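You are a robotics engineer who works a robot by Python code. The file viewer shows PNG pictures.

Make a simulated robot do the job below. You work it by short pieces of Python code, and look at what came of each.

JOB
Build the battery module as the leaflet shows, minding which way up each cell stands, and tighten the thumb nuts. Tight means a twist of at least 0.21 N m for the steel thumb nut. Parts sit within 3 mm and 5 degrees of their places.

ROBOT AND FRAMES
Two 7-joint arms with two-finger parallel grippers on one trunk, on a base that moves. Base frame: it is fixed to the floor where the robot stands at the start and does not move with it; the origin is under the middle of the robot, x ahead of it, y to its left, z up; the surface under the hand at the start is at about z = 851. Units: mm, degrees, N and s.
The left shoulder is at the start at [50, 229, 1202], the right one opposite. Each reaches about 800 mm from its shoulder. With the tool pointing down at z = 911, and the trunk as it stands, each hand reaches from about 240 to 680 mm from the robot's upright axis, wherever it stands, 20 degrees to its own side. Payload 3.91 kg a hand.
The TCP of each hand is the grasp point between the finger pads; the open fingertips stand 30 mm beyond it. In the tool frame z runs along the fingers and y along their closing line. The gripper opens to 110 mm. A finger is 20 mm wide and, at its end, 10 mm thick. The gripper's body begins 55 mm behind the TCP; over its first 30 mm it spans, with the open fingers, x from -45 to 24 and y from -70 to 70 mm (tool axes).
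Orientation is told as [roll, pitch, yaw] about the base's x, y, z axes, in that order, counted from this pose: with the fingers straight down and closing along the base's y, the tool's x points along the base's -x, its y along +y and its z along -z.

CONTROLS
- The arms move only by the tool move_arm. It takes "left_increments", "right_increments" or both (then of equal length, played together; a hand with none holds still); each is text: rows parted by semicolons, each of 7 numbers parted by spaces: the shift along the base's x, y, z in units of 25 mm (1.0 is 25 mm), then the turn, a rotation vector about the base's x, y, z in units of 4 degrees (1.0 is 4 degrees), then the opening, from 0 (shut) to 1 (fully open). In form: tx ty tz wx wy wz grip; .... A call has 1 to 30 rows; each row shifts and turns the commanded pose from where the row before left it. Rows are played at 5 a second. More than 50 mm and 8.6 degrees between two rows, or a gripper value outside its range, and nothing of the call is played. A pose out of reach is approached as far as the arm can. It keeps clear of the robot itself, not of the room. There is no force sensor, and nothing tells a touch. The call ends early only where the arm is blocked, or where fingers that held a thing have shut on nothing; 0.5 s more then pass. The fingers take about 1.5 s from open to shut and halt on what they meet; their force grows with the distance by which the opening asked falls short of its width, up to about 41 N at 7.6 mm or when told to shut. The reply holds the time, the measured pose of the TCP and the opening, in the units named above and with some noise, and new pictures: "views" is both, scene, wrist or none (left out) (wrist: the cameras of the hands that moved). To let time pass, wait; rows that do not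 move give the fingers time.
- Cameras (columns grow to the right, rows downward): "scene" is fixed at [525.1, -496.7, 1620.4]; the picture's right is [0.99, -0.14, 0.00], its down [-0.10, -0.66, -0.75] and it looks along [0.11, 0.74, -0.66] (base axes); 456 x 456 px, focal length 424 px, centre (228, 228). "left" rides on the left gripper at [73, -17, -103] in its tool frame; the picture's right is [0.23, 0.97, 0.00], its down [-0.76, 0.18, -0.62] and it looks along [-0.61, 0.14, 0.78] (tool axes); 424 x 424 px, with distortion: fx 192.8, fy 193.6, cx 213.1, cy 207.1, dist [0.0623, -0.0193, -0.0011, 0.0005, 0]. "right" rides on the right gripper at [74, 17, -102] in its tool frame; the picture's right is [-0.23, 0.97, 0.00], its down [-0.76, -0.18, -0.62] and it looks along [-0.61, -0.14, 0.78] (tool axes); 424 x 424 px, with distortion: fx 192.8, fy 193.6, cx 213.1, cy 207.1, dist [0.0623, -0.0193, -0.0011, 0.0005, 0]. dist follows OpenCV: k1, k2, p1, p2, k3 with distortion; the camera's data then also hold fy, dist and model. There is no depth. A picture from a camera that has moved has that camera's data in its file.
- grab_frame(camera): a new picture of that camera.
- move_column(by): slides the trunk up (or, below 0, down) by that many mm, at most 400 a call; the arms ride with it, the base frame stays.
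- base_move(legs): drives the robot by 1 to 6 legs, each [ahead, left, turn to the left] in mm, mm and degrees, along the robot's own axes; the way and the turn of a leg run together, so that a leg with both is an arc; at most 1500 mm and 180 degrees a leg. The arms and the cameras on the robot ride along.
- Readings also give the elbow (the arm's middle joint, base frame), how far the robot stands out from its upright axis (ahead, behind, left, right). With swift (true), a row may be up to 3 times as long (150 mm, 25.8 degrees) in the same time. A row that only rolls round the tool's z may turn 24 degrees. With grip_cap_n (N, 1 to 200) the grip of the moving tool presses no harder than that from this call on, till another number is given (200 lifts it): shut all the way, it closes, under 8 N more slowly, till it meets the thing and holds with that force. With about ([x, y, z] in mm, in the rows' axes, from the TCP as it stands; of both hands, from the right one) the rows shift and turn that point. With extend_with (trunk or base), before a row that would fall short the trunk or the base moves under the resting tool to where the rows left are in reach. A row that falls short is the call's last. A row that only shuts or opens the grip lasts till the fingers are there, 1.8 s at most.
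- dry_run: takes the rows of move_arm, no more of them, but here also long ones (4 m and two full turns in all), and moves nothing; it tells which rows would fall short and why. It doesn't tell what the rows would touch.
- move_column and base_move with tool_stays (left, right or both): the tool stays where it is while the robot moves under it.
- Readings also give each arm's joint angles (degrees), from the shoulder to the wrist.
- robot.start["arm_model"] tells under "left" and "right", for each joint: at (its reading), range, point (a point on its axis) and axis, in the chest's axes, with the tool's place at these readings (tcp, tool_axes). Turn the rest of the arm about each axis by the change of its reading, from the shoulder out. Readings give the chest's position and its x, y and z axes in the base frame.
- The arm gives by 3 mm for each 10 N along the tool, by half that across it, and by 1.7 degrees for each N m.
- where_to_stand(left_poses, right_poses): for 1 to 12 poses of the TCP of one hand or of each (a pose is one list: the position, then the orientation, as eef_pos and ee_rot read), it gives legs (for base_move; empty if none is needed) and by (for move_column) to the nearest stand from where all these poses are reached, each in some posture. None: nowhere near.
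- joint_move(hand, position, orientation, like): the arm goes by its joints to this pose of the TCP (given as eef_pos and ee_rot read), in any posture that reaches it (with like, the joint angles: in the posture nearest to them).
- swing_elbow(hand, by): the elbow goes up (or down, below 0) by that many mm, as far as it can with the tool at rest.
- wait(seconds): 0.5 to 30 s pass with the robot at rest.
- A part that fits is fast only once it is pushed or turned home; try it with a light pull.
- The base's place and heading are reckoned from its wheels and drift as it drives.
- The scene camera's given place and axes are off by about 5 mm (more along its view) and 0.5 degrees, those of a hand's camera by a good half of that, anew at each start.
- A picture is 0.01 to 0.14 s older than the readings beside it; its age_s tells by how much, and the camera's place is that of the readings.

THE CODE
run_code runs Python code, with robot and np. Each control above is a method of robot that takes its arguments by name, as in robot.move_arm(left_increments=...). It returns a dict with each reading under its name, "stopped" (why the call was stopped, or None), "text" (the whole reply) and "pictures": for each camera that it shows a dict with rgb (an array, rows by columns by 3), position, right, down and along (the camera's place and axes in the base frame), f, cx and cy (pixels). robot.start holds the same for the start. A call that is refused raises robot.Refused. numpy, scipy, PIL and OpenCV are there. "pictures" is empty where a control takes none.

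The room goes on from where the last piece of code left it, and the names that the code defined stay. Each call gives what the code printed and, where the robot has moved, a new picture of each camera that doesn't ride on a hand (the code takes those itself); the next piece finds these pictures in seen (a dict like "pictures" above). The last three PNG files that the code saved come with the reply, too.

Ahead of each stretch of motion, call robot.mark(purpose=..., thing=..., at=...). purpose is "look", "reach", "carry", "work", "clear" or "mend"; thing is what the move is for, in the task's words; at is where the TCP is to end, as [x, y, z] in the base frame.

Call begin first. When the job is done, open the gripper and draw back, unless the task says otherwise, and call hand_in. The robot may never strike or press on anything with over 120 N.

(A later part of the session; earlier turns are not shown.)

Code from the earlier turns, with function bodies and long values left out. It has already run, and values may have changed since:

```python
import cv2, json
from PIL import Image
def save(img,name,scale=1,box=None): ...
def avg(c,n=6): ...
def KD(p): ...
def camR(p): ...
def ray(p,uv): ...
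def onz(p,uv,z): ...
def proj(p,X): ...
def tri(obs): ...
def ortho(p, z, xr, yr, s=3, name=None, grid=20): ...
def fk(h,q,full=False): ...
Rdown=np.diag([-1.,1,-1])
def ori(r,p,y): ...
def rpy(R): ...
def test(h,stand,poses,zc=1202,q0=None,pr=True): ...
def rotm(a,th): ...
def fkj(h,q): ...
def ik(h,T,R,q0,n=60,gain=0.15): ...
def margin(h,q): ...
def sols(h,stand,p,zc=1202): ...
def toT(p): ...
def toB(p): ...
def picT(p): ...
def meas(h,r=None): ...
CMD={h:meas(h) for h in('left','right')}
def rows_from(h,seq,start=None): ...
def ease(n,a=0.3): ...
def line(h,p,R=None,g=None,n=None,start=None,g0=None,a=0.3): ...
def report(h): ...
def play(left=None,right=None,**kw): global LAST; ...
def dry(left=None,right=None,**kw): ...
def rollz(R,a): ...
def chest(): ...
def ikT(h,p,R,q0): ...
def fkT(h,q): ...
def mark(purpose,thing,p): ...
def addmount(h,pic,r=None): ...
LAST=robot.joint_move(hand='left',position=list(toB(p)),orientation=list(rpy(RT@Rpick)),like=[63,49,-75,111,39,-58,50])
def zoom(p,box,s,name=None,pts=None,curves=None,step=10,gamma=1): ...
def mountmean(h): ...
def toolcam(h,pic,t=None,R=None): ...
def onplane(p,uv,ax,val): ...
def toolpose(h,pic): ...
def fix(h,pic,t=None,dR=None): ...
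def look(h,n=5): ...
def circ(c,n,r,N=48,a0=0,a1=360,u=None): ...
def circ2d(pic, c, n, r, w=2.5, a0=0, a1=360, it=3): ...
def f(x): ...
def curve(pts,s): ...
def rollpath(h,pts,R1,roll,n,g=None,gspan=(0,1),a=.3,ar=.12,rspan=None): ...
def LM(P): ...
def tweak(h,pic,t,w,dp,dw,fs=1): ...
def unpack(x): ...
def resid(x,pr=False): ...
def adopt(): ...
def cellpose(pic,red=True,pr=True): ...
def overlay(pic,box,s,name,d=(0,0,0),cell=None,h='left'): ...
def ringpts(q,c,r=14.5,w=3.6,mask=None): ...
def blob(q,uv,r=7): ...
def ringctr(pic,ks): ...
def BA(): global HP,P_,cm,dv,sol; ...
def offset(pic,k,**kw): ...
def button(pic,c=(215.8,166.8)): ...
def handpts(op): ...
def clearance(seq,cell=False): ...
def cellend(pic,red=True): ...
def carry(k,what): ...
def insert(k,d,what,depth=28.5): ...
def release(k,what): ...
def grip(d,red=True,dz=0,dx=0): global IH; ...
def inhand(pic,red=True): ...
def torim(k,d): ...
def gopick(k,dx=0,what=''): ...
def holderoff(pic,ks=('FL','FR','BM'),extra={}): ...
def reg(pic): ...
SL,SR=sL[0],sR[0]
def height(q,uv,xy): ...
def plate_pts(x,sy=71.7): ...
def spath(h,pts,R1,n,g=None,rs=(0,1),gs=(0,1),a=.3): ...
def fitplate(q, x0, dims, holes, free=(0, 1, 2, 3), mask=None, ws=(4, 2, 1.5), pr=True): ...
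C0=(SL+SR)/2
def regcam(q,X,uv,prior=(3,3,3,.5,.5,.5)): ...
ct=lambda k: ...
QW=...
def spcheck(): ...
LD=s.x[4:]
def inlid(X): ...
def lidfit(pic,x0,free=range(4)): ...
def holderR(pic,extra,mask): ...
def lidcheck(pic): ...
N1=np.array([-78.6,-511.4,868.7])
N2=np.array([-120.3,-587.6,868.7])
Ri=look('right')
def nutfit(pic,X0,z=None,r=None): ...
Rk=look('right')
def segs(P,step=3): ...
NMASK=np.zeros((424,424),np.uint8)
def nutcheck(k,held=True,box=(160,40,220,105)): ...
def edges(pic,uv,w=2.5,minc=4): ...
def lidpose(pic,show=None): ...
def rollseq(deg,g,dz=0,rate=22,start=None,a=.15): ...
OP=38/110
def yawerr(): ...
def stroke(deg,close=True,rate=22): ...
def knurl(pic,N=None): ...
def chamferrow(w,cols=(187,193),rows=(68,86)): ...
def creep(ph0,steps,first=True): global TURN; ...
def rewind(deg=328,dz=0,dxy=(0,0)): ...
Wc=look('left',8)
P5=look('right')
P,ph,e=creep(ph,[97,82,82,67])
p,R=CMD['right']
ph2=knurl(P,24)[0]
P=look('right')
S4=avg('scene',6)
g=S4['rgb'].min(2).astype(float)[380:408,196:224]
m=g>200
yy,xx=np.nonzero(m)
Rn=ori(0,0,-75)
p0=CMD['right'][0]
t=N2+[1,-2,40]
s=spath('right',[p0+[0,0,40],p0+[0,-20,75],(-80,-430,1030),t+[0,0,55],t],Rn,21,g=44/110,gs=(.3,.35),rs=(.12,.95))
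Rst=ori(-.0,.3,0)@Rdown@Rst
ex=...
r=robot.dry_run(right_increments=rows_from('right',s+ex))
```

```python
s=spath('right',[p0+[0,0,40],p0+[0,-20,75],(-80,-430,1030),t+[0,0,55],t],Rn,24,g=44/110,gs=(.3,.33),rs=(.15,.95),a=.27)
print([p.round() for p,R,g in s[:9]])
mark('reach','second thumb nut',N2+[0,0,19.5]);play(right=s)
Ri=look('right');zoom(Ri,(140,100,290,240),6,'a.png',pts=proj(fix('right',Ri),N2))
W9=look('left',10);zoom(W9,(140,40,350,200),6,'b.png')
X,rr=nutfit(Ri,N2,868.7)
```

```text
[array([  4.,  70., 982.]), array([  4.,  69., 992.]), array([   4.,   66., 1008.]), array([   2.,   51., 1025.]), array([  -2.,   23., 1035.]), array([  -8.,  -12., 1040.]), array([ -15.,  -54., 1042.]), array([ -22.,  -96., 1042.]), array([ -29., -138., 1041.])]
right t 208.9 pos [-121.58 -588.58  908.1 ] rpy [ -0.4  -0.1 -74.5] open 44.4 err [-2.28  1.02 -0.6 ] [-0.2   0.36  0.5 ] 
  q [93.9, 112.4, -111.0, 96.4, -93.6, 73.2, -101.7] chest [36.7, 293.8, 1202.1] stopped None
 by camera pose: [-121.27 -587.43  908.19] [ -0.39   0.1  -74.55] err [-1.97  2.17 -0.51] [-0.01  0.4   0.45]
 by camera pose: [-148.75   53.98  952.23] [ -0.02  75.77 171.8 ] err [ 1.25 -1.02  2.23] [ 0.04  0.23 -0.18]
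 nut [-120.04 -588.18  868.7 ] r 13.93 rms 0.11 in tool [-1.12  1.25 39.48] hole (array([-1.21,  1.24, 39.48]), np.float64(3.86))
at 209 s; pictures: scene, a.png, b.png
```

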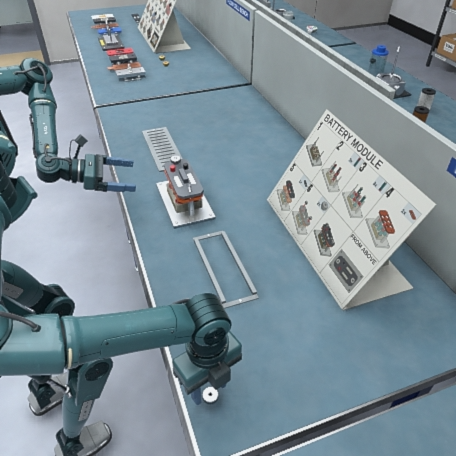

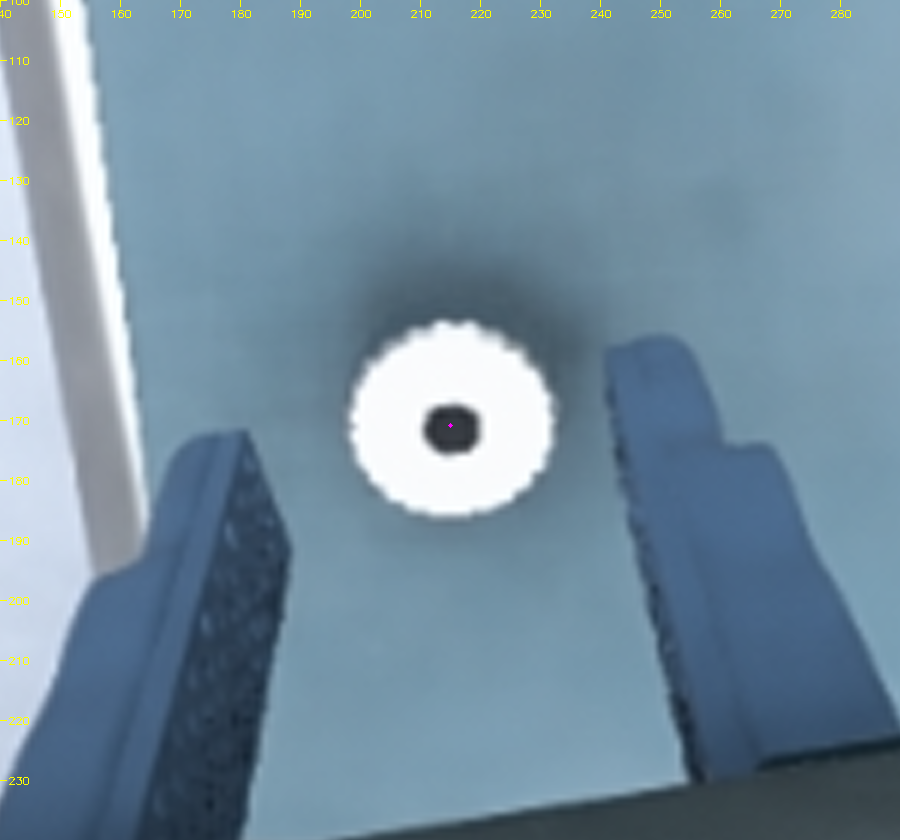

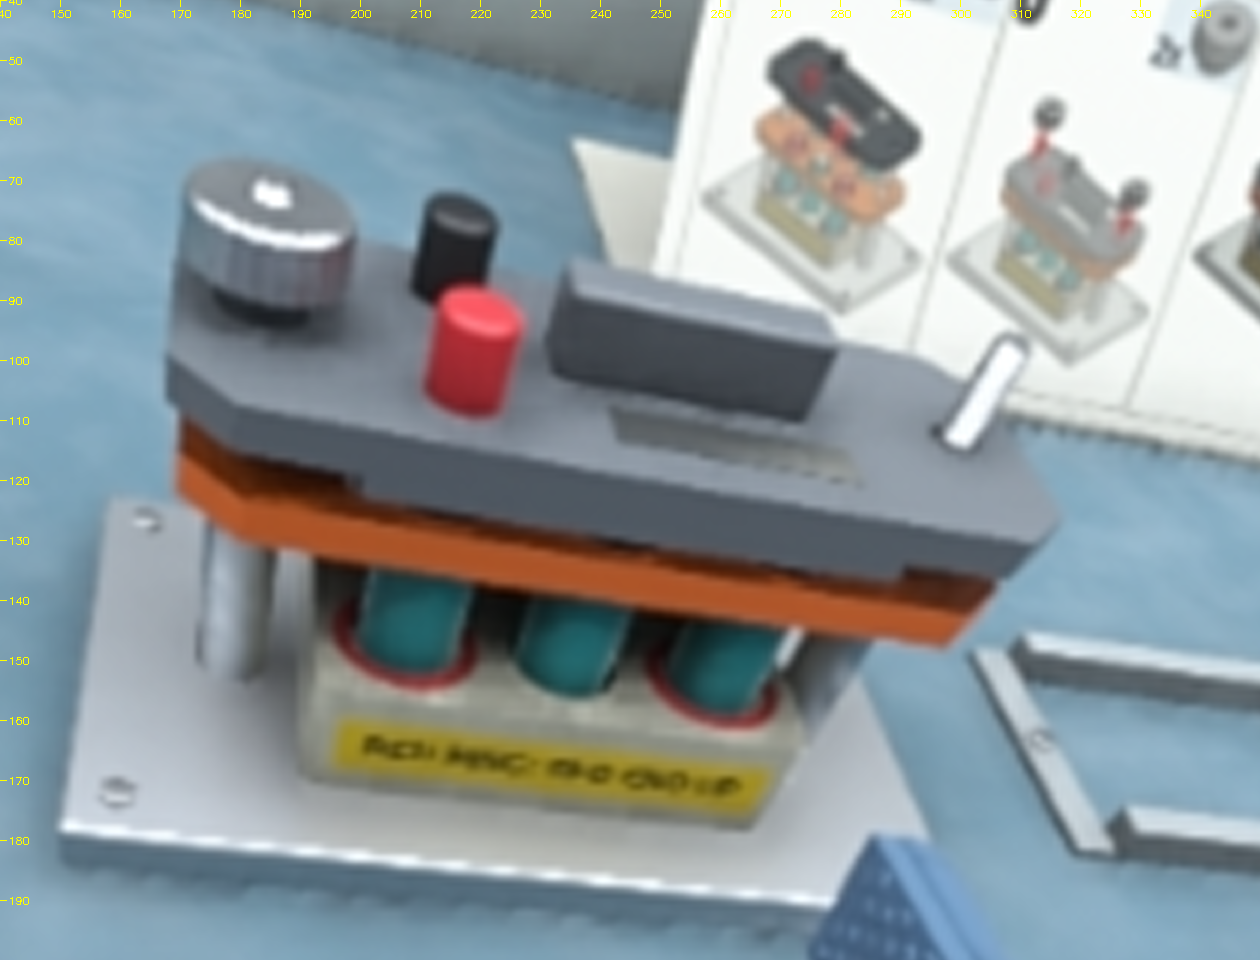

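```python
p,R=toolpose('right',Ri)
play(right=line('right',CMD['right'][0]+(X+[0,0,19.5]-p),n=4))
Rj=look('right');X2,rr2=nutfit(Rj,X,868.7)
p,R=toolpose('right',Rj);dd=np.r_[(X2-p)[:2],0]
assert np.linalg.norm(dd)<4
if np.linalg.norm(dd)>1.0:
    pn=CMD['right'][0]+dd*.75;play(right=[(pn,Rn,37/110),(pn,Rn,0)])
else: play(right=[(CMD['right'][0],Rn,0)])
Rk2=look('right');X,r2=nutfit(Rk2,X2,868.7);X_,r1=nutfit(Rk,N1,868.7);X,_=nutfit(Rk2,X,r=r1);p,R=toolpose('right',Rk2);NIH=R.T@(X-p)
assert 24<LAST['right_opening']<30
t=np.array([SR[0]+1.5,SR[1]-1,1012.]);p0=CMD['right'][0]
s=rollpath('right',[p0+[0,0,50],p0+[5,20,150],t+[-15,-160,22],t+[0,-20,18],t],Rst,-130,20,a=.28,ar=.15,rspan=(1,20))
mark('carry','second thumb nut onto the right stud',(SR[0],SR[1],983));play(right=s)
Rm2=look('right');p,R=toolpose('right',Rm2);X,_=nutfit(Rm2,p+R@NIH,(p+R@NIH)[2])
H=lidpose(Rm2,'a.png');print(H)
q=fix('right',Rm2)
cs=[proj(q,circ(H['R']+[0,0,z],(0,0,1),r)) for z,r in((0,5),(0,4))]
Image.fromarray(np.hstack([zoom(Rm2,(198,140,226,168),25,curves=cs,step=5),zoom(Rm2,(198,140,226,168),25,step=5)])).save('b.png')
W8=look('left',10);zoom(W8,(280,50,350,125),11,'c.png',curves=[proj(QW,[SR+[0,0,-20],SR+[0,0,35]])]);
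```

```text
right t 209.9 pos [-121.14 -589.9   887.3 ] rpy [ -0.4  -0.1 -74.5] open 44.4 err [-3.07  0.46 -1.41] [-0.2   0.36  0.5 ] 
  q [93.1, 110.5, -114.5, 94.3, -92.9, 68.9, -101.8] chest [36.7, 293.8, 1202.1] stopped None
 by camera pose: [-118.83 -589.74  887.5 ] [ -0.44   0.03 -74.57] err [-0.76  0.62 -1.2 ] [-0.09  0.43  0.43]
 nut [-119.94 -589.44  868.7 ] r 13.81 rms 0.19 in tool [ 0.58 -0.84 18.81] hole (array([ 0.53, -0.8 , 18.81]), np.float64(3.94))
right t 210.9 pos [-119.59 -587.36  888.3 ] rpy [ -0.4  -0.1 -74.5] open 28.5 err [-0.69  2.76 -0.41] [-0.2   0.36  0.5 ] 
  q [93.0, 110.5, -114.3, 94.6, -93.0, 69.2, -101.6] chest [36.7, 293.8, 1202.1] stopped None
 by camera pose: [-119.08 -588.34  890.07] [ -0.49  -0.02 -74.48] err [-0.18  1.79  1.37] [-0.15  0.47  0.52]
 nut [-119.43 -589.63  868.7 ] r 13.91 rms 0.12 in tool [-1.14 -0.5  21.38] hole (array([-1.09, -0.5 , 21.38]), np.float64(4.05))
 nut [ -78.22 -512.68  868.7 ] r 13.78 rms 0.14 in tool [ 0.44 -0.24 19.7 ] hole (array([ 0.51, -0.27, 19.7 ]), np.float64(4.0))
 nut [-119.45 -588.87  869.91] r 13.78 rms 0.14 in tool [-0.41 -0.33 20.16] hole (array([-0.37, -0.33, 20.16]), np.float64(4.01))
right t 215.3 pos [   1.39  -72.95 1010.5 ] rpy [-0.3  0.1 55.3] open 28.5 err [-0.94  0.91 -1.5 ] [-0.25 -0.49  0.3 ] 
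  q [93.0, 36.7, -93.9, 90.7, -87.9, 88.1, -162.6] chest [37.3, 293.2, 1198.2] stopped None
 by camera pose: [   0.67  -70.01 1010.4 ] [-0.32  0.08 55.41] err [-1.66  3.86 -1.6 ] [-0.24 -0.52  0.41]
 nut [  1.12 -69.94 990.24] r 13.68 rms 0.17 in tool [-0.34 -0.23 20.16] hole (array([-0.35, -0.31, 20.16]), np.float64(4.06))
 lid [  2.83  -2.31 179.31 944.43] 66 78
{'L': array([  3.69,  69.48, 944.43]), 'R': array([  1.96, -74.11, 944.43])}
 by camera pose: [-148.75   54.    952.12] [ -0.04  75.76 171.78] err [ 1.25 -1.    2.12] [ 0.04  0.24 -0.18]
at 215 s; pictures: scene, a.png, b.png, c.png
```

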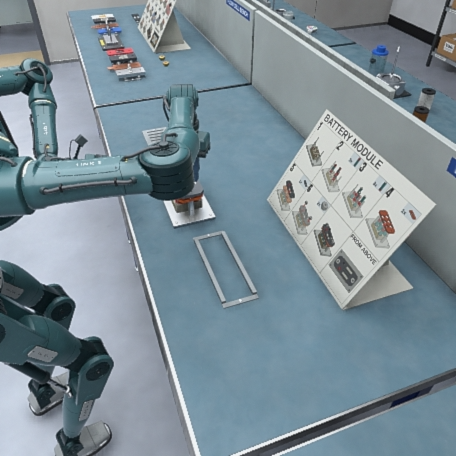

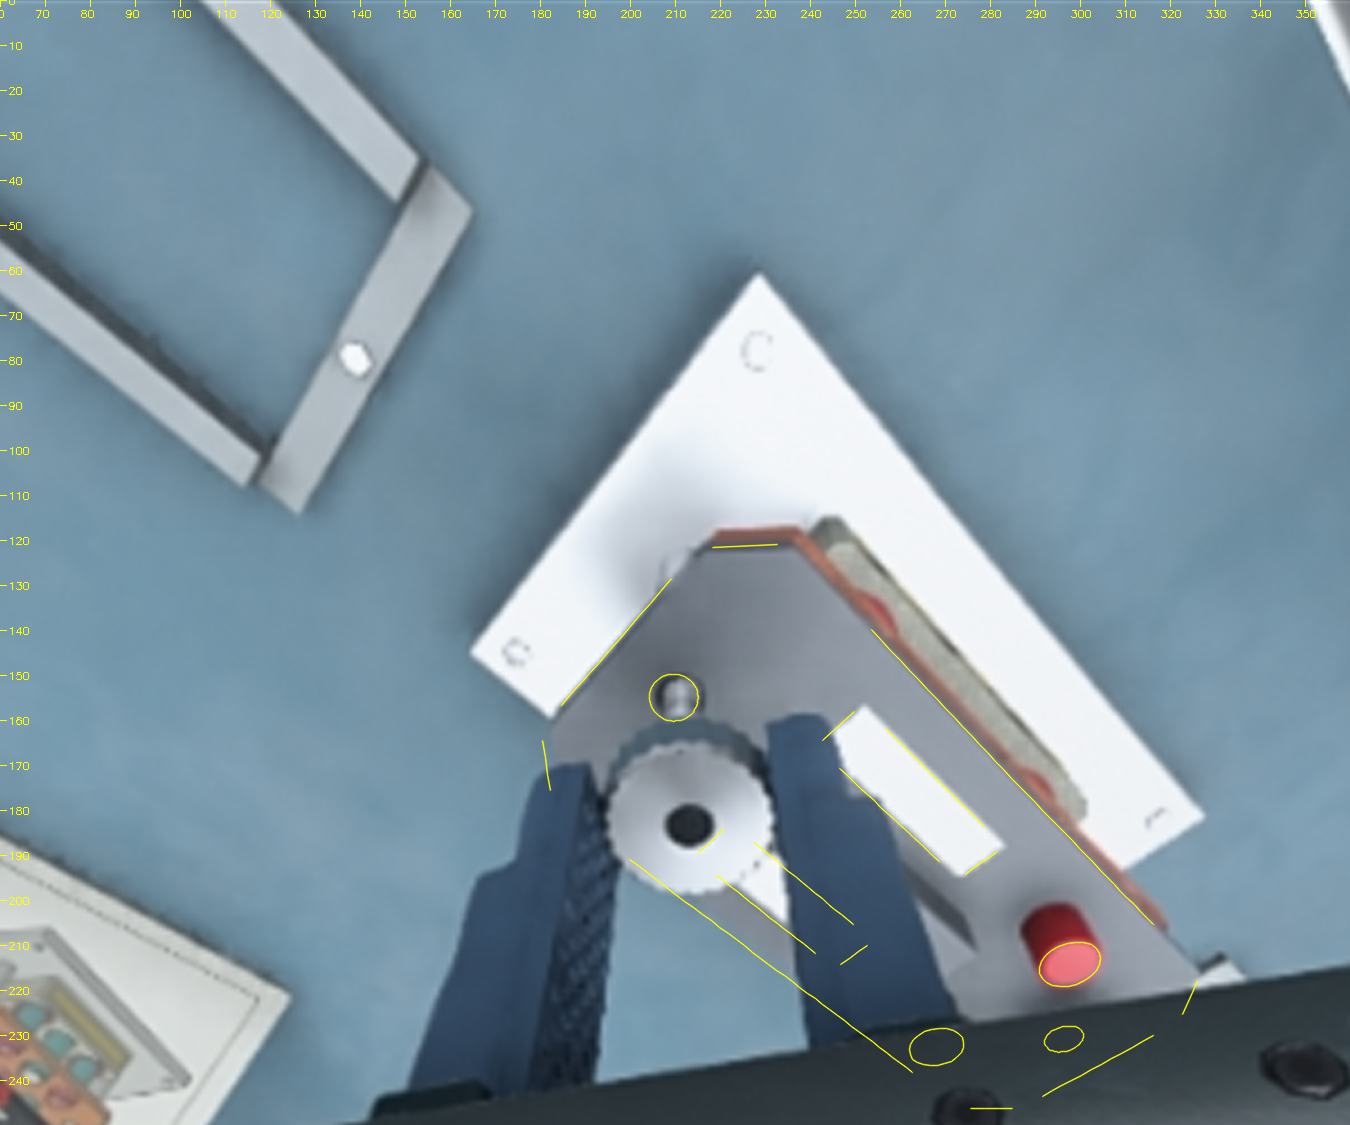

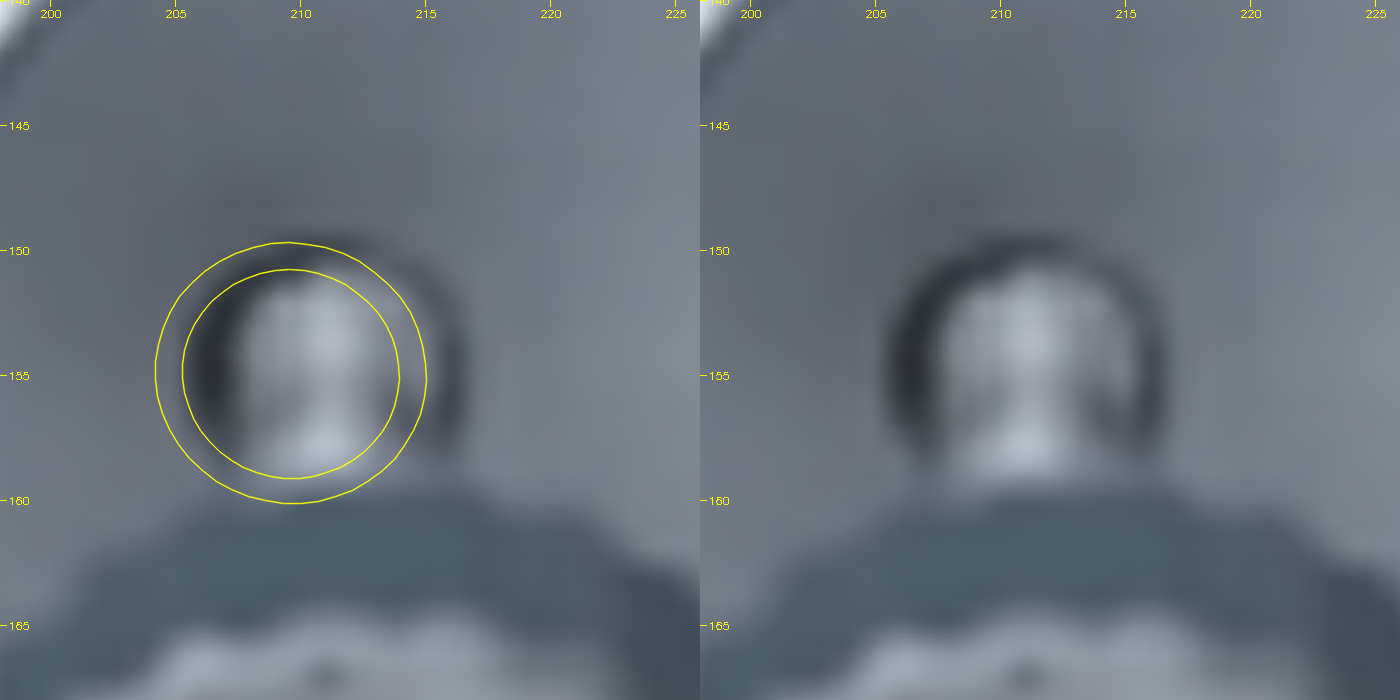

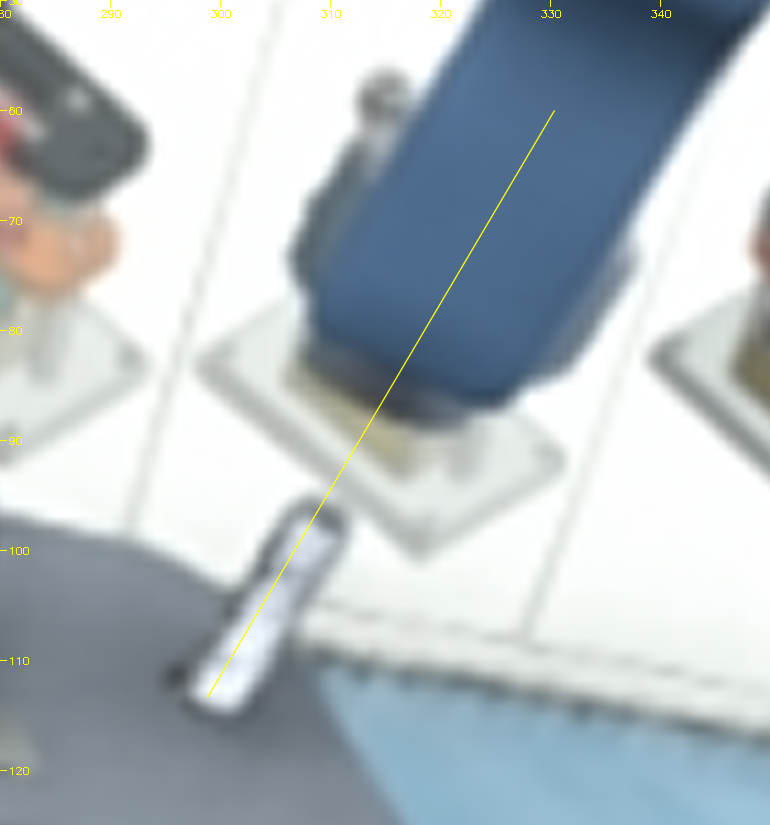

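```python
def studR(pic):
    q=fix('right',pic);m=NMASK.copy()
    for z in(942,917):
        O8=plate_pts([C0[0],C0[1],-.8,z,*LD])[:8];cv2.fillPoly(m,[np.int32(np.round(proj(q,O8)))],1)
    m=cv2.dilate(m,np.ones((9,9),np.uint8));hx=holderR(pic,[],m)
    return np.r_[SR[:2],942.3]+hx[:3]+[np.radians(hx[3])*72,0,0]
S=studR(Rm2);S2_=onz(q,(211.5,155.1),S[2])[0];print(S,S2_)
p,R=toolpose('right',Rm2);b=p+R@(NIH+[0,0,17.5]);print(b-S,b-S2_)
```

```text
holder in right view [ 0.12 -0.02  0.22  0.13] [8, 5, 50, 50] 0.09
[  1.11 -72.89 942.52] [  1.5  -72.22 942.52]
[ 0.2   2.87 30.21] [-0.19  2.21 30.21]
at 215 s; pictures: none, as the robot has not moved
```

```python
DSR=(S2_-S)*.8
def nutcheckR():
    pic=look('right');p,R=toolpose('right',pic);S=studR(pic)+DSR
    b=p+R@(NIH+[0,0,17.5]);d=b-S;print(' nut foot - stud (xy), height over lid',d)
    w=look('left',8);q=fix('right',pic)
    Image.fromarray(np.hstack([zoom(w,(280,60,345,125),10,curves=[proj(QW,[SR+[0,0,-20],SR+[0,0,35]])+[.5,0]]),zoom(pic,(180,140,245,205),10,curves=[proj(q,circ(S,(0,0,1),4))])])).save('a.png');return pic,w,d
play(right=line('right',CMD['right'][0]+[.1,-1.6,-7.5],n=3))
pic,w,d=nutcheckR()
```

```text
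right t 216.4 pos [   0.97  -73.48 1004.8 ] rpy [-0.3  0.2 55.2] open 28.5 err [-1.46  1.99  0.3 ] [-0.34 -0.43  0.2 ] 
  q [92.4, 36.9, -94.2, 90.6, -88.4, 87.4, -162.7] chest [37.4, 293.3, 1198.2] stopped None
 by camera pose: [   3.03  -71.82 1004.14] [-0.36 -0.02 55.26] err [ 0.61  3.65 -0.36] [-0.19 -0.6   0.26]
 holder in right view [ 1.32 -0.12  0.73  0.15] [7, 5, 50, 50] 0.09
 nut foot - stud (xy), height over lid [ 1.09  0.66 23.45]
 by camera pose: [-148.75   53.98  952.12] [ -0.01  75.76 171.8 ] err [ 1.25 -1.02  2.12] [ 0.04  0.24 -0.18]
at 216 s; pictures: scene, a.png
```

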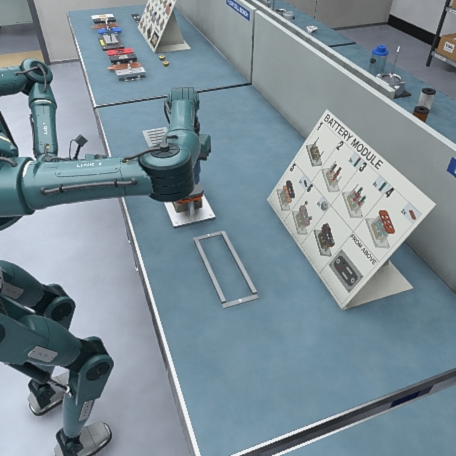

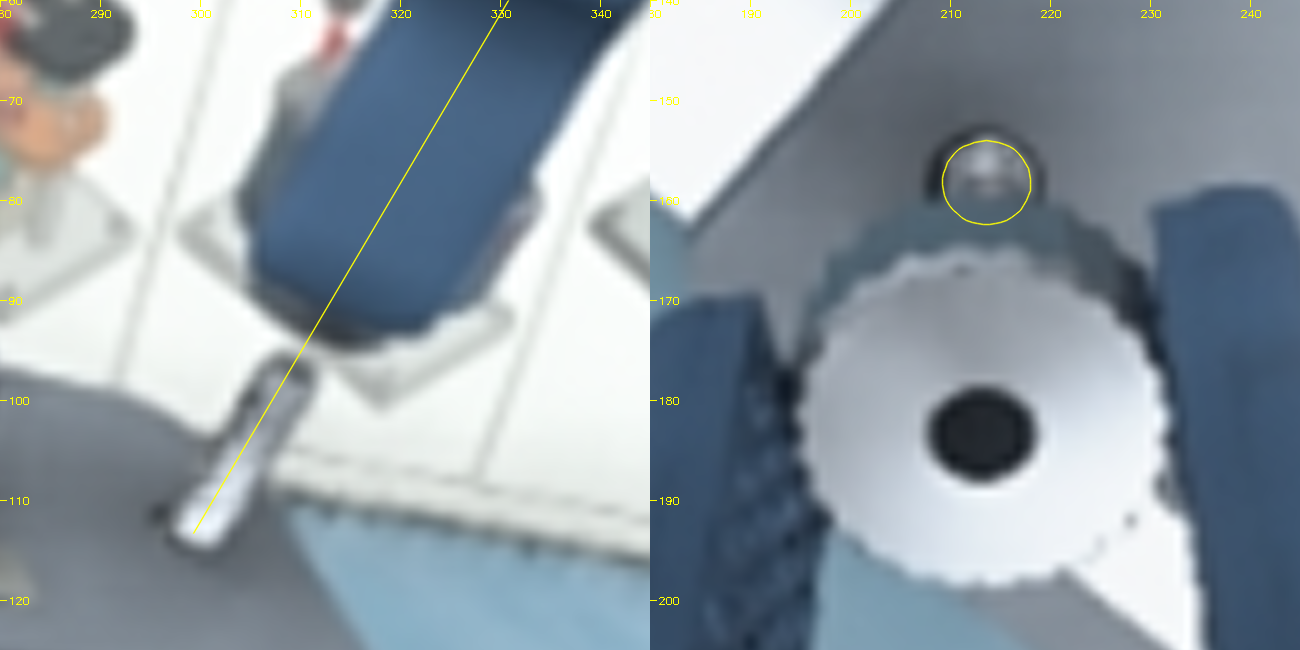

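```python
h0=d[2];p0=CMD['right'][0]
play(right=spath('right',[p0+[-.5,-.1,-1.5],p0+[-.5,-.1,-9]],Rst,4,a=.4))
pic,w,d=nutcheckR()
if h0-d[2]>7:
    play(right=line('right',CMD['right'][0]+[0,0,2.0-d[2]],n=4))
    pic,w,d=nutcheckR();ph=knurl(pic,24)[0];print(ph)
```

```text
right t 217.4 pos [  3.1  -74.03 996.6 ] rpy [-0.3  0.2 55.2] open 28.5 err [1.18 1.54 1.1 ] [-0.34 -0.43  0.2 ] 
  q [91.5, 36.9, -94.5, 90.6, -89.1, 86.5, -162.7] chest [37.4, 293.2, 1198.2] stopped None
 by camera pose: [  2.57 -72.1  994.92] [-0.27  0.12 55.41] err [ 0.65  3.47 -0.58] [-0.26 -0.45  0.41]
 holder in right view [ 0.65 -0.23  0.41  0.28] [8, 4, 50, 50] 0.09
 nut foot - stud (xy), height over lid [ 1.03  0.44 14.54]
 by camera pose: [-148.76   53.99  952.11] [ -0.03  75.76 171.8 ] err [ 1.24 -1.01  2.11] [ 0.04  0.24 -0.18]
right t 218.4 pos [  0.77 -73.44 984.  ] rpy [-0.4  0.2 55.2] open 28.5 err [-1.15  2.13  1.04] [-0.39 -0.51  0.2 ] 
  q [90.4, 36.7, -95.0, 90.3, -89.9, 85.6, -162.8] chest [36.9, 292.9, 1198.3] stopped None
 by camera pose: [  1.85 -73.48 984.19] [-0.25  0.14 55.28] err [-0.07  2.08  1.24] [-0.26 -0.42  0.29]
 holder in right view [ 0.78 -1.39  0.82  0.14] [8, 2, 50, 50] 0.1
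 nut foot - stud (xy), height over lid [0.34 0.22 3.41]
 by camera pose: [-149.05   53.77  952.46] [ -0.11  75.79 171.71] err [ 0.95 -1.23  2.46] [ 0.06  0.2  -0.18]
6.44
at 218 s; pictures: scene, a.png
```

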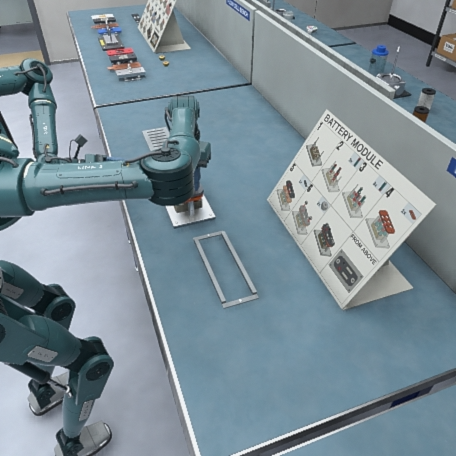

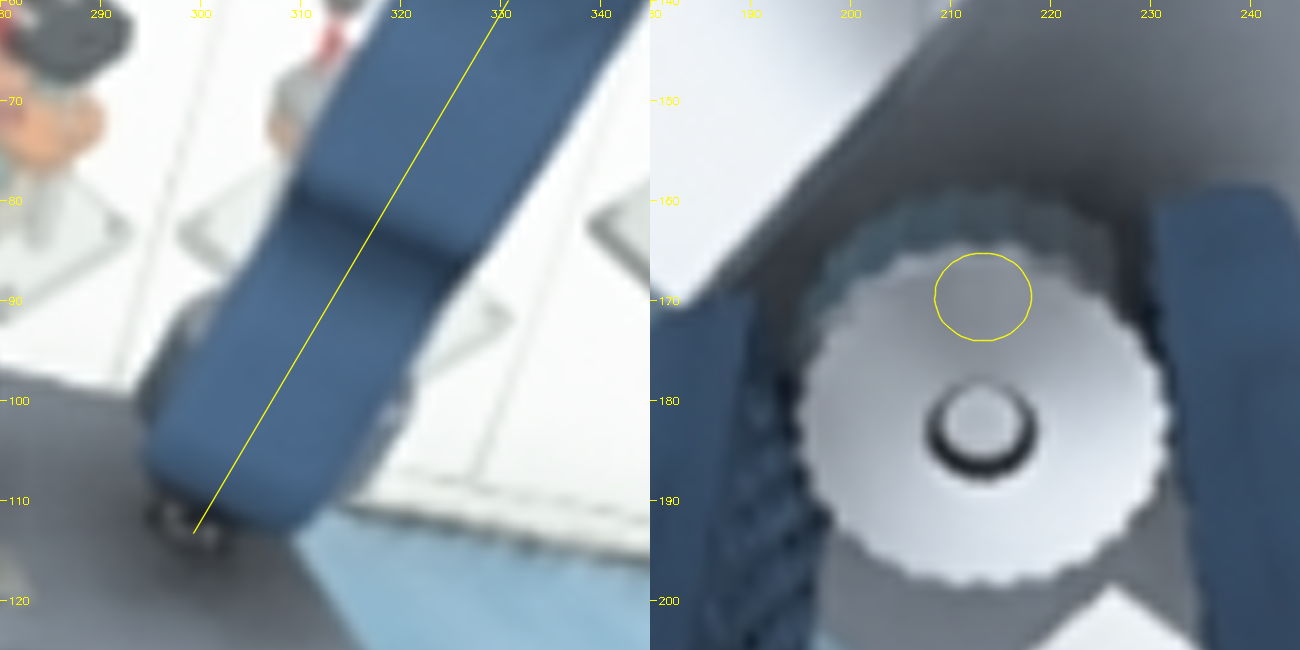

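```python
mark('work','screw down the second thumb nut',CMD['right'][0]-[0,0,4])
p,R=CMD['right'];st=(p+[0,0,-1.4],R)
play(right=[(st[0],R,0)]+rollseq(328,0,start=st),grip_cap_n=20);TURN=328
print('lag',yawerr());P1=look('right');print(ph,knurl(P1,24))
rewind();pic,w,d=nutcheckR();ph=knurl(pic,24)[0];print(ph)
```

```text
right t 222.6 pos [  1.93 -73.27 982.4 ] rpy [-0.3 -0.1 87.3] open 28.5 err [0.01 2.29 0.84] [ 0.09 -0.6   0.3 ] 
  q [90.5, 36.9, -95.7, 90.5, -89.9, 84.4, 165.3] chest [37.0, 293.4, 1201.1] stopped None
lag 0.24548476138261668
 by camera pose: [  1.38 -72.41 981.29] [-0.39 -0.13 87.19] err [-0.54  3.16 -0.27] [ 0.11 -0.7   0.19]
6.44 (1.42, 2192)
right t 226.6 pos [  0.8  -74.77 980.3 ] rpy [-0.3  0.  55.5] open 37.3 err [-1.13  0.79 -1.26] [-0.17 -0.55  0.5 ] 
  q [89.2, 36.9, -94.6, 90.6, -90.9, 85.0, -162.7] chest [36.8, 292.5, 1202.4] stopped None
 by camera pose: [  1.6  -72.52 980.51] [-0.22 -0.03 55.39] err [-0.32  3.04 -1.04] [-0.1  -0.5   0.39]
 holder in right view [ 0.83 -0.91  0.82  0.18] [8, 2, 50, 50] 0.11
 nut foot - stud (xy), height over lid [ 0.05  0.81 -0.27]
 by camera pose: [-148.76   54.    952.01] [ -0.03  75.75 171.81] err [ 1.24 -1.    2.01] [ 0.04  0.24 -0.17]
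14.57
at 227 s; pictures: scene, a.png
```

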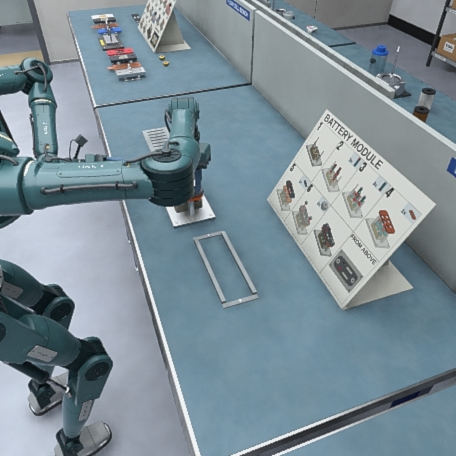

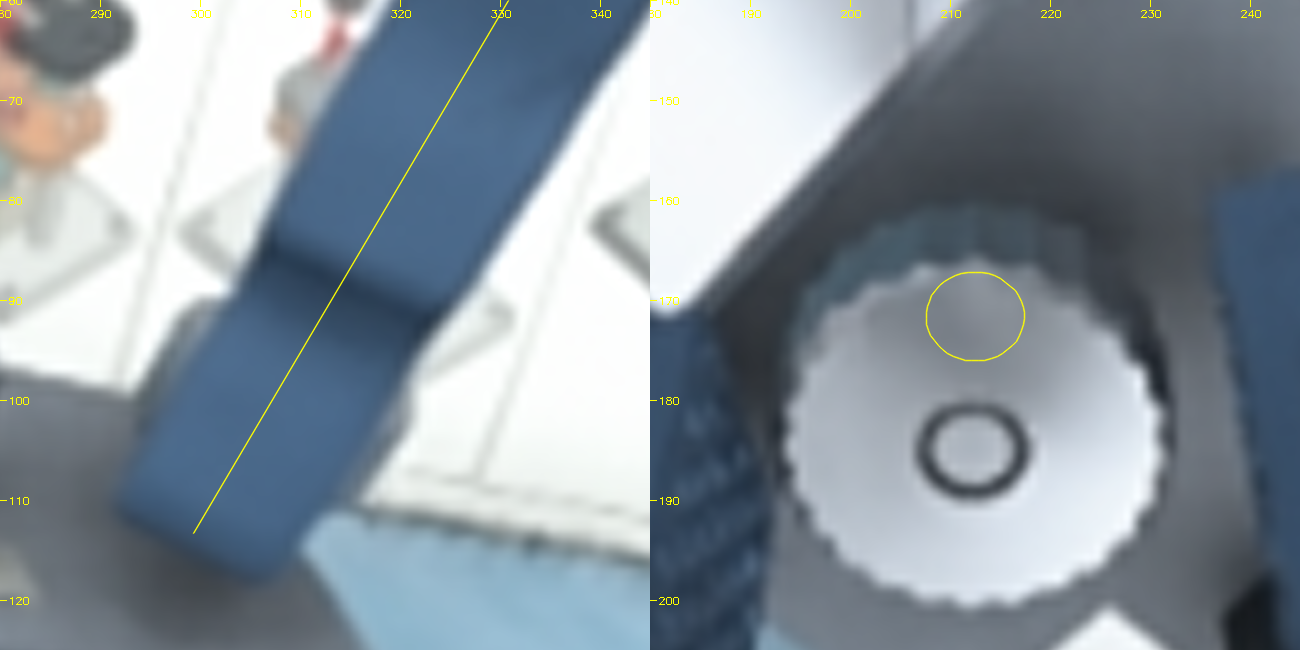

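```python
PS=[]
for i in range(3):
    e=stroke(328);TURN+=328;P=look('right');ph2=knurl(P,24)[0];dp=(ph2-ph+7.5)%15-7.5;print('  turned',TURN,'knurl shift',round(dp,2));PS.append(P)
    if e>.7 or LAST['stopped']:break
    rewind(dz=-.9);P=look('right');ph=knurl(P,24)[0]
Image.fromarray(np.hstack([zoom(x,(185,150,240,210),8) for x in PS+[P]])).save('a.png')
```

```text
right t 231.7 pos [  1.01 -73.79 979.5 ] rpy [-0.1 -0.3 87.1] open 28.4 err [-0.92  1.77 -2.06] [ 0.29 -0.42  0.1 ] 
  q [88.3, 37.0, -93.9, 90.4, -91.5, 84.9, 165.4] chest [37.3, 293.7, 1203.9] stopped None
  yaw lag 0.1
 by camera pose: [  1.87 -73.25 980.15] [-0.12 -0.16 87.1 ] err [-0.06  2.31 -1.41] [ 0.15 -0.43  0.1 ]
  turned 656 knurl shift -0.16
right t 236.4 pos [ -0.55 -75.82 981.8 ] rpy [-0.2 -0.1 55.4] open 37.5 err [-2.47 -0.25  1.14] [-0.03 -0.52  0.4 ] 
  q [88.6, 37.2, -93.7, 90.8, -91.4, 85.5, -162.7] chest [36.1, 293.4, 1203.6] stopped None
 by camera pose: [  0.81 -73.43 981.81] [-0.2  -0.11 55.4 ] err [-1.11  2.13  1.15] [-0.02 -0.53  0.4 ]
right t 241.2 pos [  1.56 -75.54 979.4 ] rpy [-0.2 -0.1 87.1] open 28.3 err [-0.37  0.02 -1.26] [ 0.09 -0.5   0.1 ] 
  q [88.2, 37.3, -93.5, 90.7, -91.7, 85.3, 165.3] chest [36.8, 293.2, 1203.1] stopped None
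  yaw lag 0.14
 by camera pose: [  1.69 -74.22 979.92] [-0.22 -0.27 87.19] err [-0.23  1.35 -0.74] [ 0.26 -0.53  0.19]
  turned 984 knurl shift 0.39
right t 245.3 pos [  1.81 -73.86 981.1 ] rpy [ 0.   0.1 55.4] open 37.6 err [-0.12  1.71  1.34] [-0.08 -0.24  0.4 ] 
  q [88.8, 37.0, -93.9, 90.5, -91.0, 85.4, -163.0] chest [36.8, 293.3, 1200.5] stopped None
 by camera pose: [  1.58 -73.05 980.2 ] [-0.06 -0.06 55.55] err [-0.34  2.52  0.45] [ 0.02 -0.38  0.55]
right t 250.0 pos [  1.89 -73.98 979.1 ] rpy [-0.3 -0.2 87.2] open 28.6 err [-0.04  1.59 -0.66] [ 0.19 -0.61  0.2 ] 
  q [88.1, 37.2, -93.8, 90.7, -91.8, 84.8, 165.2] chest [38.0, 293.5, 1205.4] stopped None
  yaw lag 0.26
 by camera pose: [  1.2  -72.48 979.39] [-0.36 -0.29 87.31] err [-0.72  3.08 -0.37] [ 0.27 -0.67  0.31]
  turned 1312 knurl shift 1.24
right t 254.2 pos [  0.81 -75.69 979.6 ] rpy [-0.1 -0.  55.4] open 37.5 err [-1.12 -0.13  0.74] [-0.06 -0.38  0.4 ] 
  q [87.6, 37.2, -93.2, 90.5, -92.1, 85.3, -162.9] chest [37.2, 293.9, 1205.7] stopped None
 by camera pose: [  2.02 -73.12 978.54] [-0.15 -0.07 55.37] err [ 0.1   2.45 -0.31] [-0.02 -0.47  0.37]
at 254 s; pictures: scene, a.png
```

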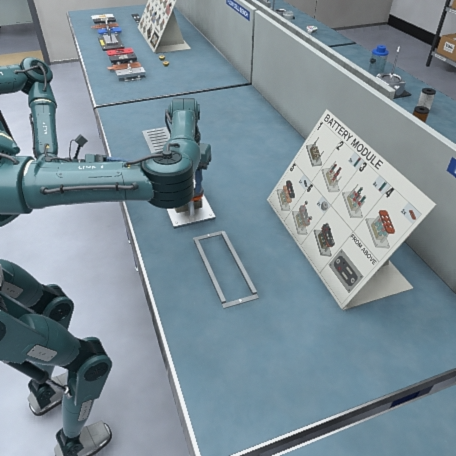

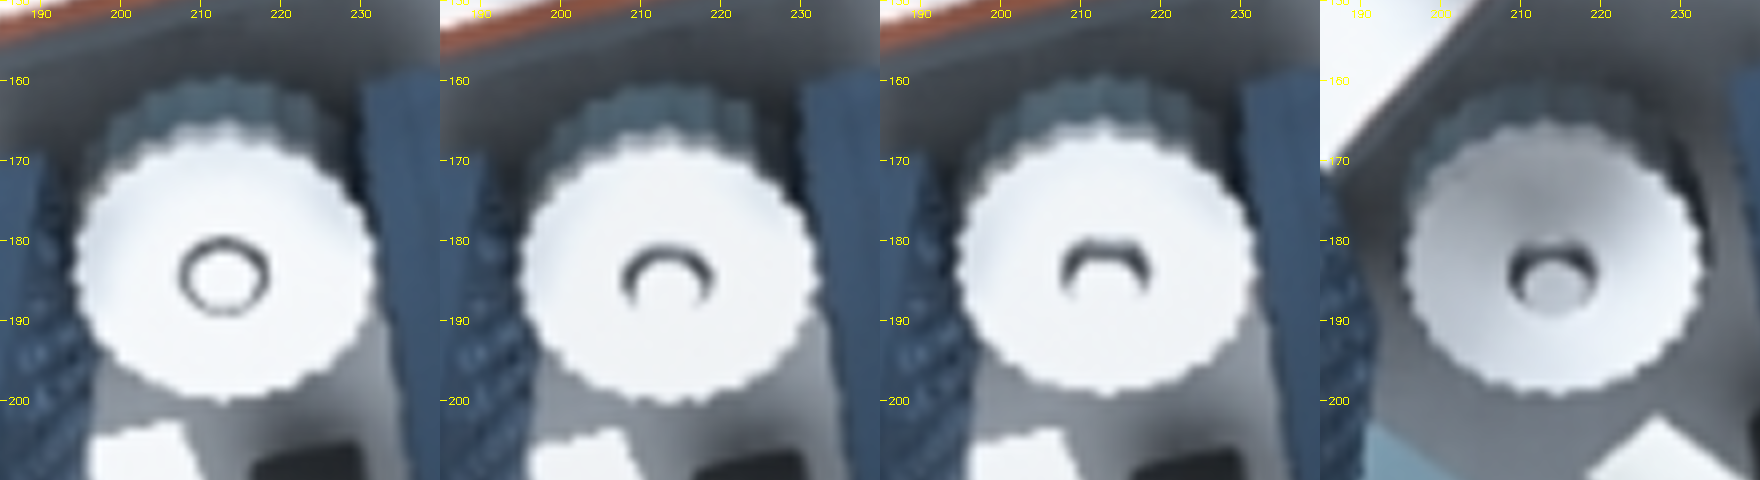

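```python
mark('work','tighten the second thumb nut',CMD['right'][0])
p,R=CMD['right']
play(right=[(p,R,0)]+rollseq(142,0,rate=18,a=.3),grip_cap_n=200);TURN+=142
for i in range(7):
    e=yawerr();P=look('right');ph2=knurl(P,24)[0];dp=(ph2-ph+7.5)%15-7.5;ph=ph2;print('  turned',TURN,'lag',round(e,2),'knurl shift',round(dp,2))
    if e>.75 or abs(dp)>2.5 or LAST['stopped'] or i==6:break
    play(right=rollseq(22,0,rate=8));TURN+=22
zoom(P,(170,140,255,215),10,'a.png');
```

```text
right t 257.5 pos [  1.4  -71.42 979.3 ] rpy [ -0.1   0.2 -86. ] open 28.5 err [-0.52  4.14  0.44] [ 0.2  -0.19  1.  ] 
  q [88.2, 36.7, -93.8, 89.9, -91.2, 85.1, -21.6] chest [36.9, 294.3, 1204.3] stopped None
 by camera pose: [  1.56 -73.06 979.68] [ -0.19   0.13 -86.1 ] err [-0.36  2.51  0.83] [ 0.13 -0.11  0.9 ]
  turned 1454 lag 0.95 knurl shift 1.58
at 257 s; pictures: scene, a.png
```

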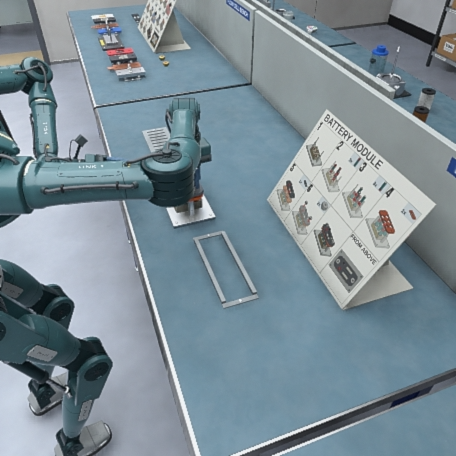

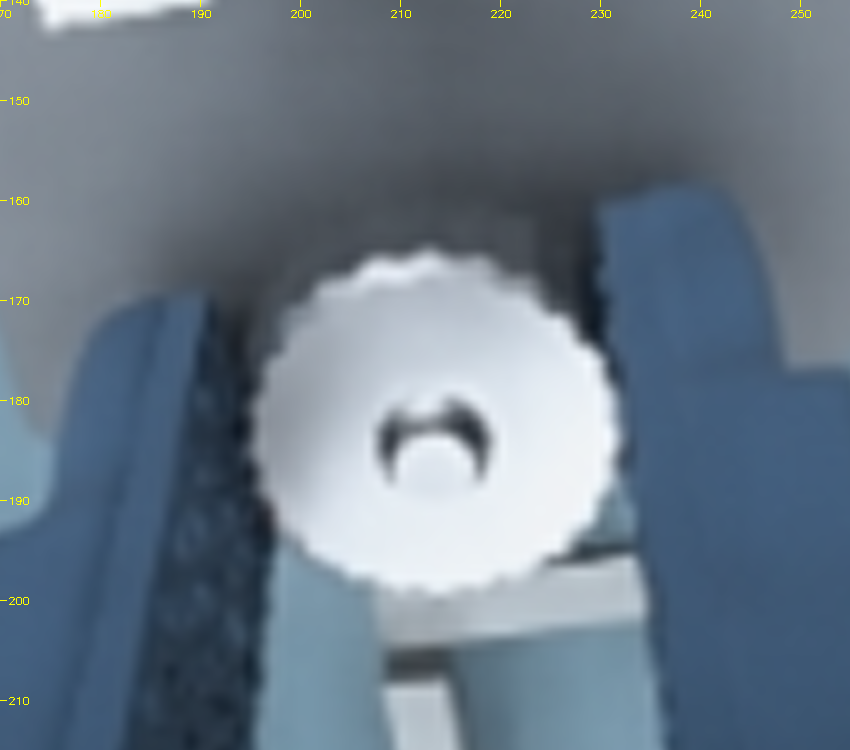

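```python
play(right=rollseq(8,0,rate=4));e=yawerr();P=look('right');ph2=knurl(P,24)[0];slip=(ph-ph2)%15;print('lag',e,'slip',slip)
assert e>.75 and 4<slip<10
mark('clear','let go of the second thumb nut',CMD['right'][0])
play(right=[(CMD['right'][0],CMD['right'][1],OP)]);e2=yawerr();print('lag after release',e2,'twist N m',(e-e2)/1.7)
P=look('right');print(ph2,knurl(P,24))
zoom(P,(90,0,330,250),4,'a.png');W10=look('left',10);zoom(W10,(140,40,350,200),6,'b.png');print(chamferrow(W9),chamferrow(W10))
```

```text
right t 258.5 pos [  1.7  -71.49 979.3 ] rpy [ -0.2   0.1 -93.9] open 28.5 err [-0.23  4.08  0.44] [ 0.12 -0.11  1.1 ] 
  q [88.1, 36.7, -93.6, 89.8, -91.2, 85.2, -13.9] chest [36.8, 294.4, 1204.2] stopped None
 by camera pose: [  1.18 -71.4  978.66] [ -0.28   0.18 -94.04] err [-0.74  4.16 -0.2 ] [ 0.2  -0.03  0.96]
lag 1.0283500427147265 slip 14.7
Traceback (most recent call last):
  File "code95", line 3, in <module>
    assert e>.75 and 4<slip<10
           ^^^^^^^^^^^^^^^^^^^
AssertionError
at 258 s; pictures: scene
```

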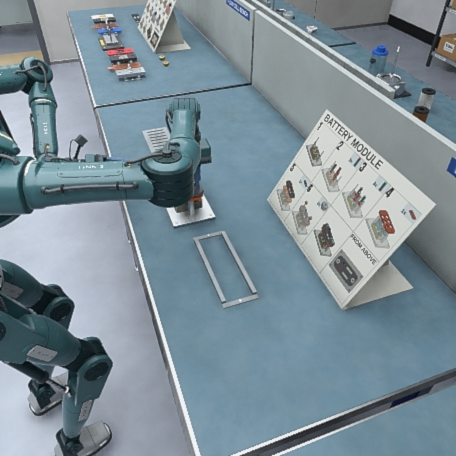

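```python
TURN+=8;ph=ph2
for i in range(7):
    play(right=rollseq(22,0,rate=8));TURN+=22
    e=yawerr();P=look('right');ph2=knurl(P,24)[0];dp=(ph2-ph+7.5)%15-7.5;ph=ph2;print('  turned',TURN,'lag',round(e,2),'knurl shift',round(dp,2))
    if e>1.8 or abs(dp)>1.5 or LAST['stopped']:break
zoom(P,(170,140,255,215),10,'a.png');
```

```text
right t 259.6 pos [  1.33 -74.68 978.8 ] rpy [  -0.4   -0.3 -115.9] open 28.7 err [-0.6   0.89 -0.06] [-0.09  0.19  1.1 ] 
  q [87.8, 36.8, -93.2, 89.8, -91.3, 85.8, 8.0] chest [36.7, 293.8, 1204.3] stopped None
 by camera pose: [  1.92 -74.69 979.71] [  -0.25   -0.34 -115.89] err [-0.    0.88  0.86] [-0.19  0.07  1.11]
  turned 1484 lag 1.11 knurl shift 0.97
right t 260.8 pos [  0.9  -74.28 978.8 ] rpy [  -0.5   -0.2 -137.8] open 29.0 err [-1.02  1.28 -0.06] [0.24 0.18 1.2 ] 
  q [88.2, 37.1, -93.9, 90.1, -91.0, 85.0, 29.9] chest [37.7, 293.6, 1204.9] stopped None
 by camera pose: [  0.16 -73.23 979.19] [  -0.42   -0.2  -137.97] err [-1.76  2.34  0.33] [0.18 0.13 1.03]
  turned 1506 lag 1.11 knurl shift -6.65
at 261 s; pictures: scene, a.png
```

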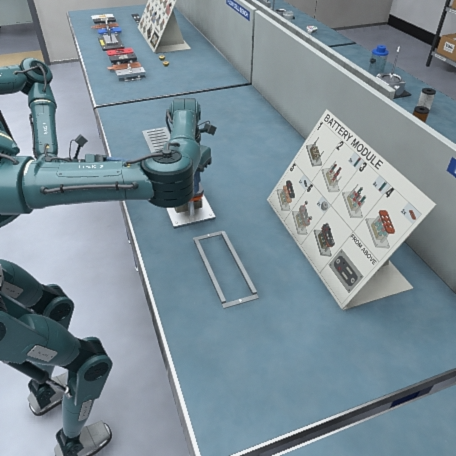

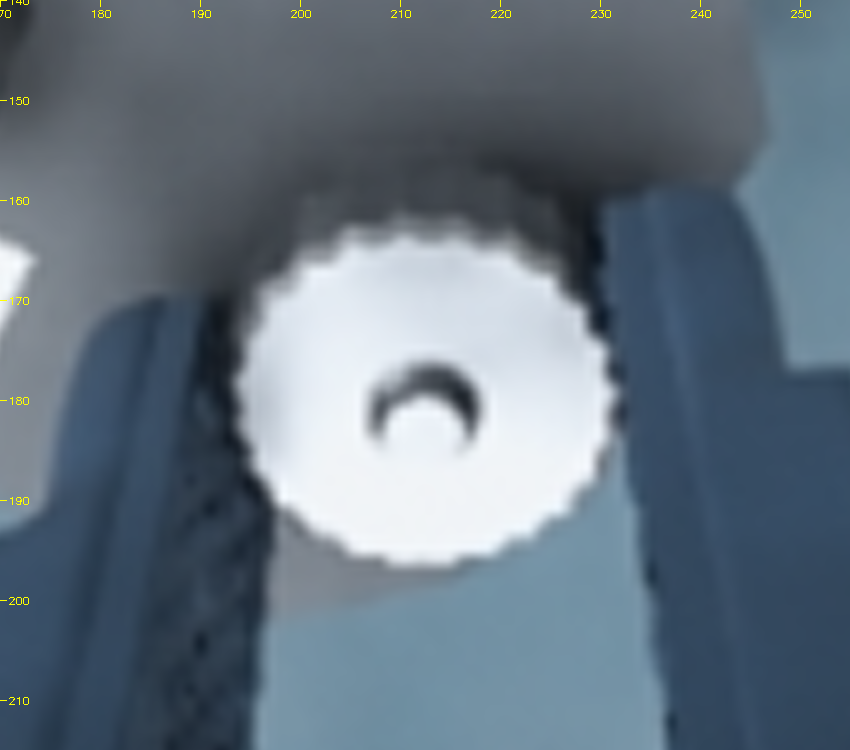

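```python
mark('clear','let go of the second thumb nut',CMD['right'][0])
play(right=[(CMD['right'][0],CMD['right'][1],OP)]);e2=yawerr();print('lag after release',e2,'twist N m',(e-e2)/1.7)
P=look('right');print(ph,knurl(P,24))
zoom(P,(0,0,330,250),4,'a.png');W10=look('left',10);print(chamferrow(W9),chamferrow(W10))
Image.fromarray(np.hstack([zoom(x,(155,55,235,140),10) for x in(W9,W10)])).save('b.png')
```

```text
right t 261.3 pos [  1.06 -74.52 978.9 ] rpy [  -0.5   -0.2 -138.3] open 37.4 err [-0.87  1.05  0.04] [0.25 0.18 0.7 ] 
  q [88.1, 37.1, -93.9, 90.1, -91.0, 85.0, 30.4] chest [37.7, 293.5, 1204.9] stopped None
lag after release 0.6116467019250648 twist N m 0.2946013942279626
 by camera pose: [  0.54 -74.35 978.5 ] [  -0.49   -0.27 -138.47] err [-1.38  1.22 -0.35] [0.19 0.22 0.53]
7.31 (7.04, 2129)
 by camera pose: [-148.77   53.88  952.12] [ -0.02  75.76 171.79] err [ 1.23 -1.12  2.12] [ 0.04  0.23 -0.19]
(np.float64(80.15054473423572), np.float64(97.18810973067623)) (np.float64(80.02457002457002), np.float64(97.44592691133892))
at 261 s; pictures: scene, a.png, b.png
```

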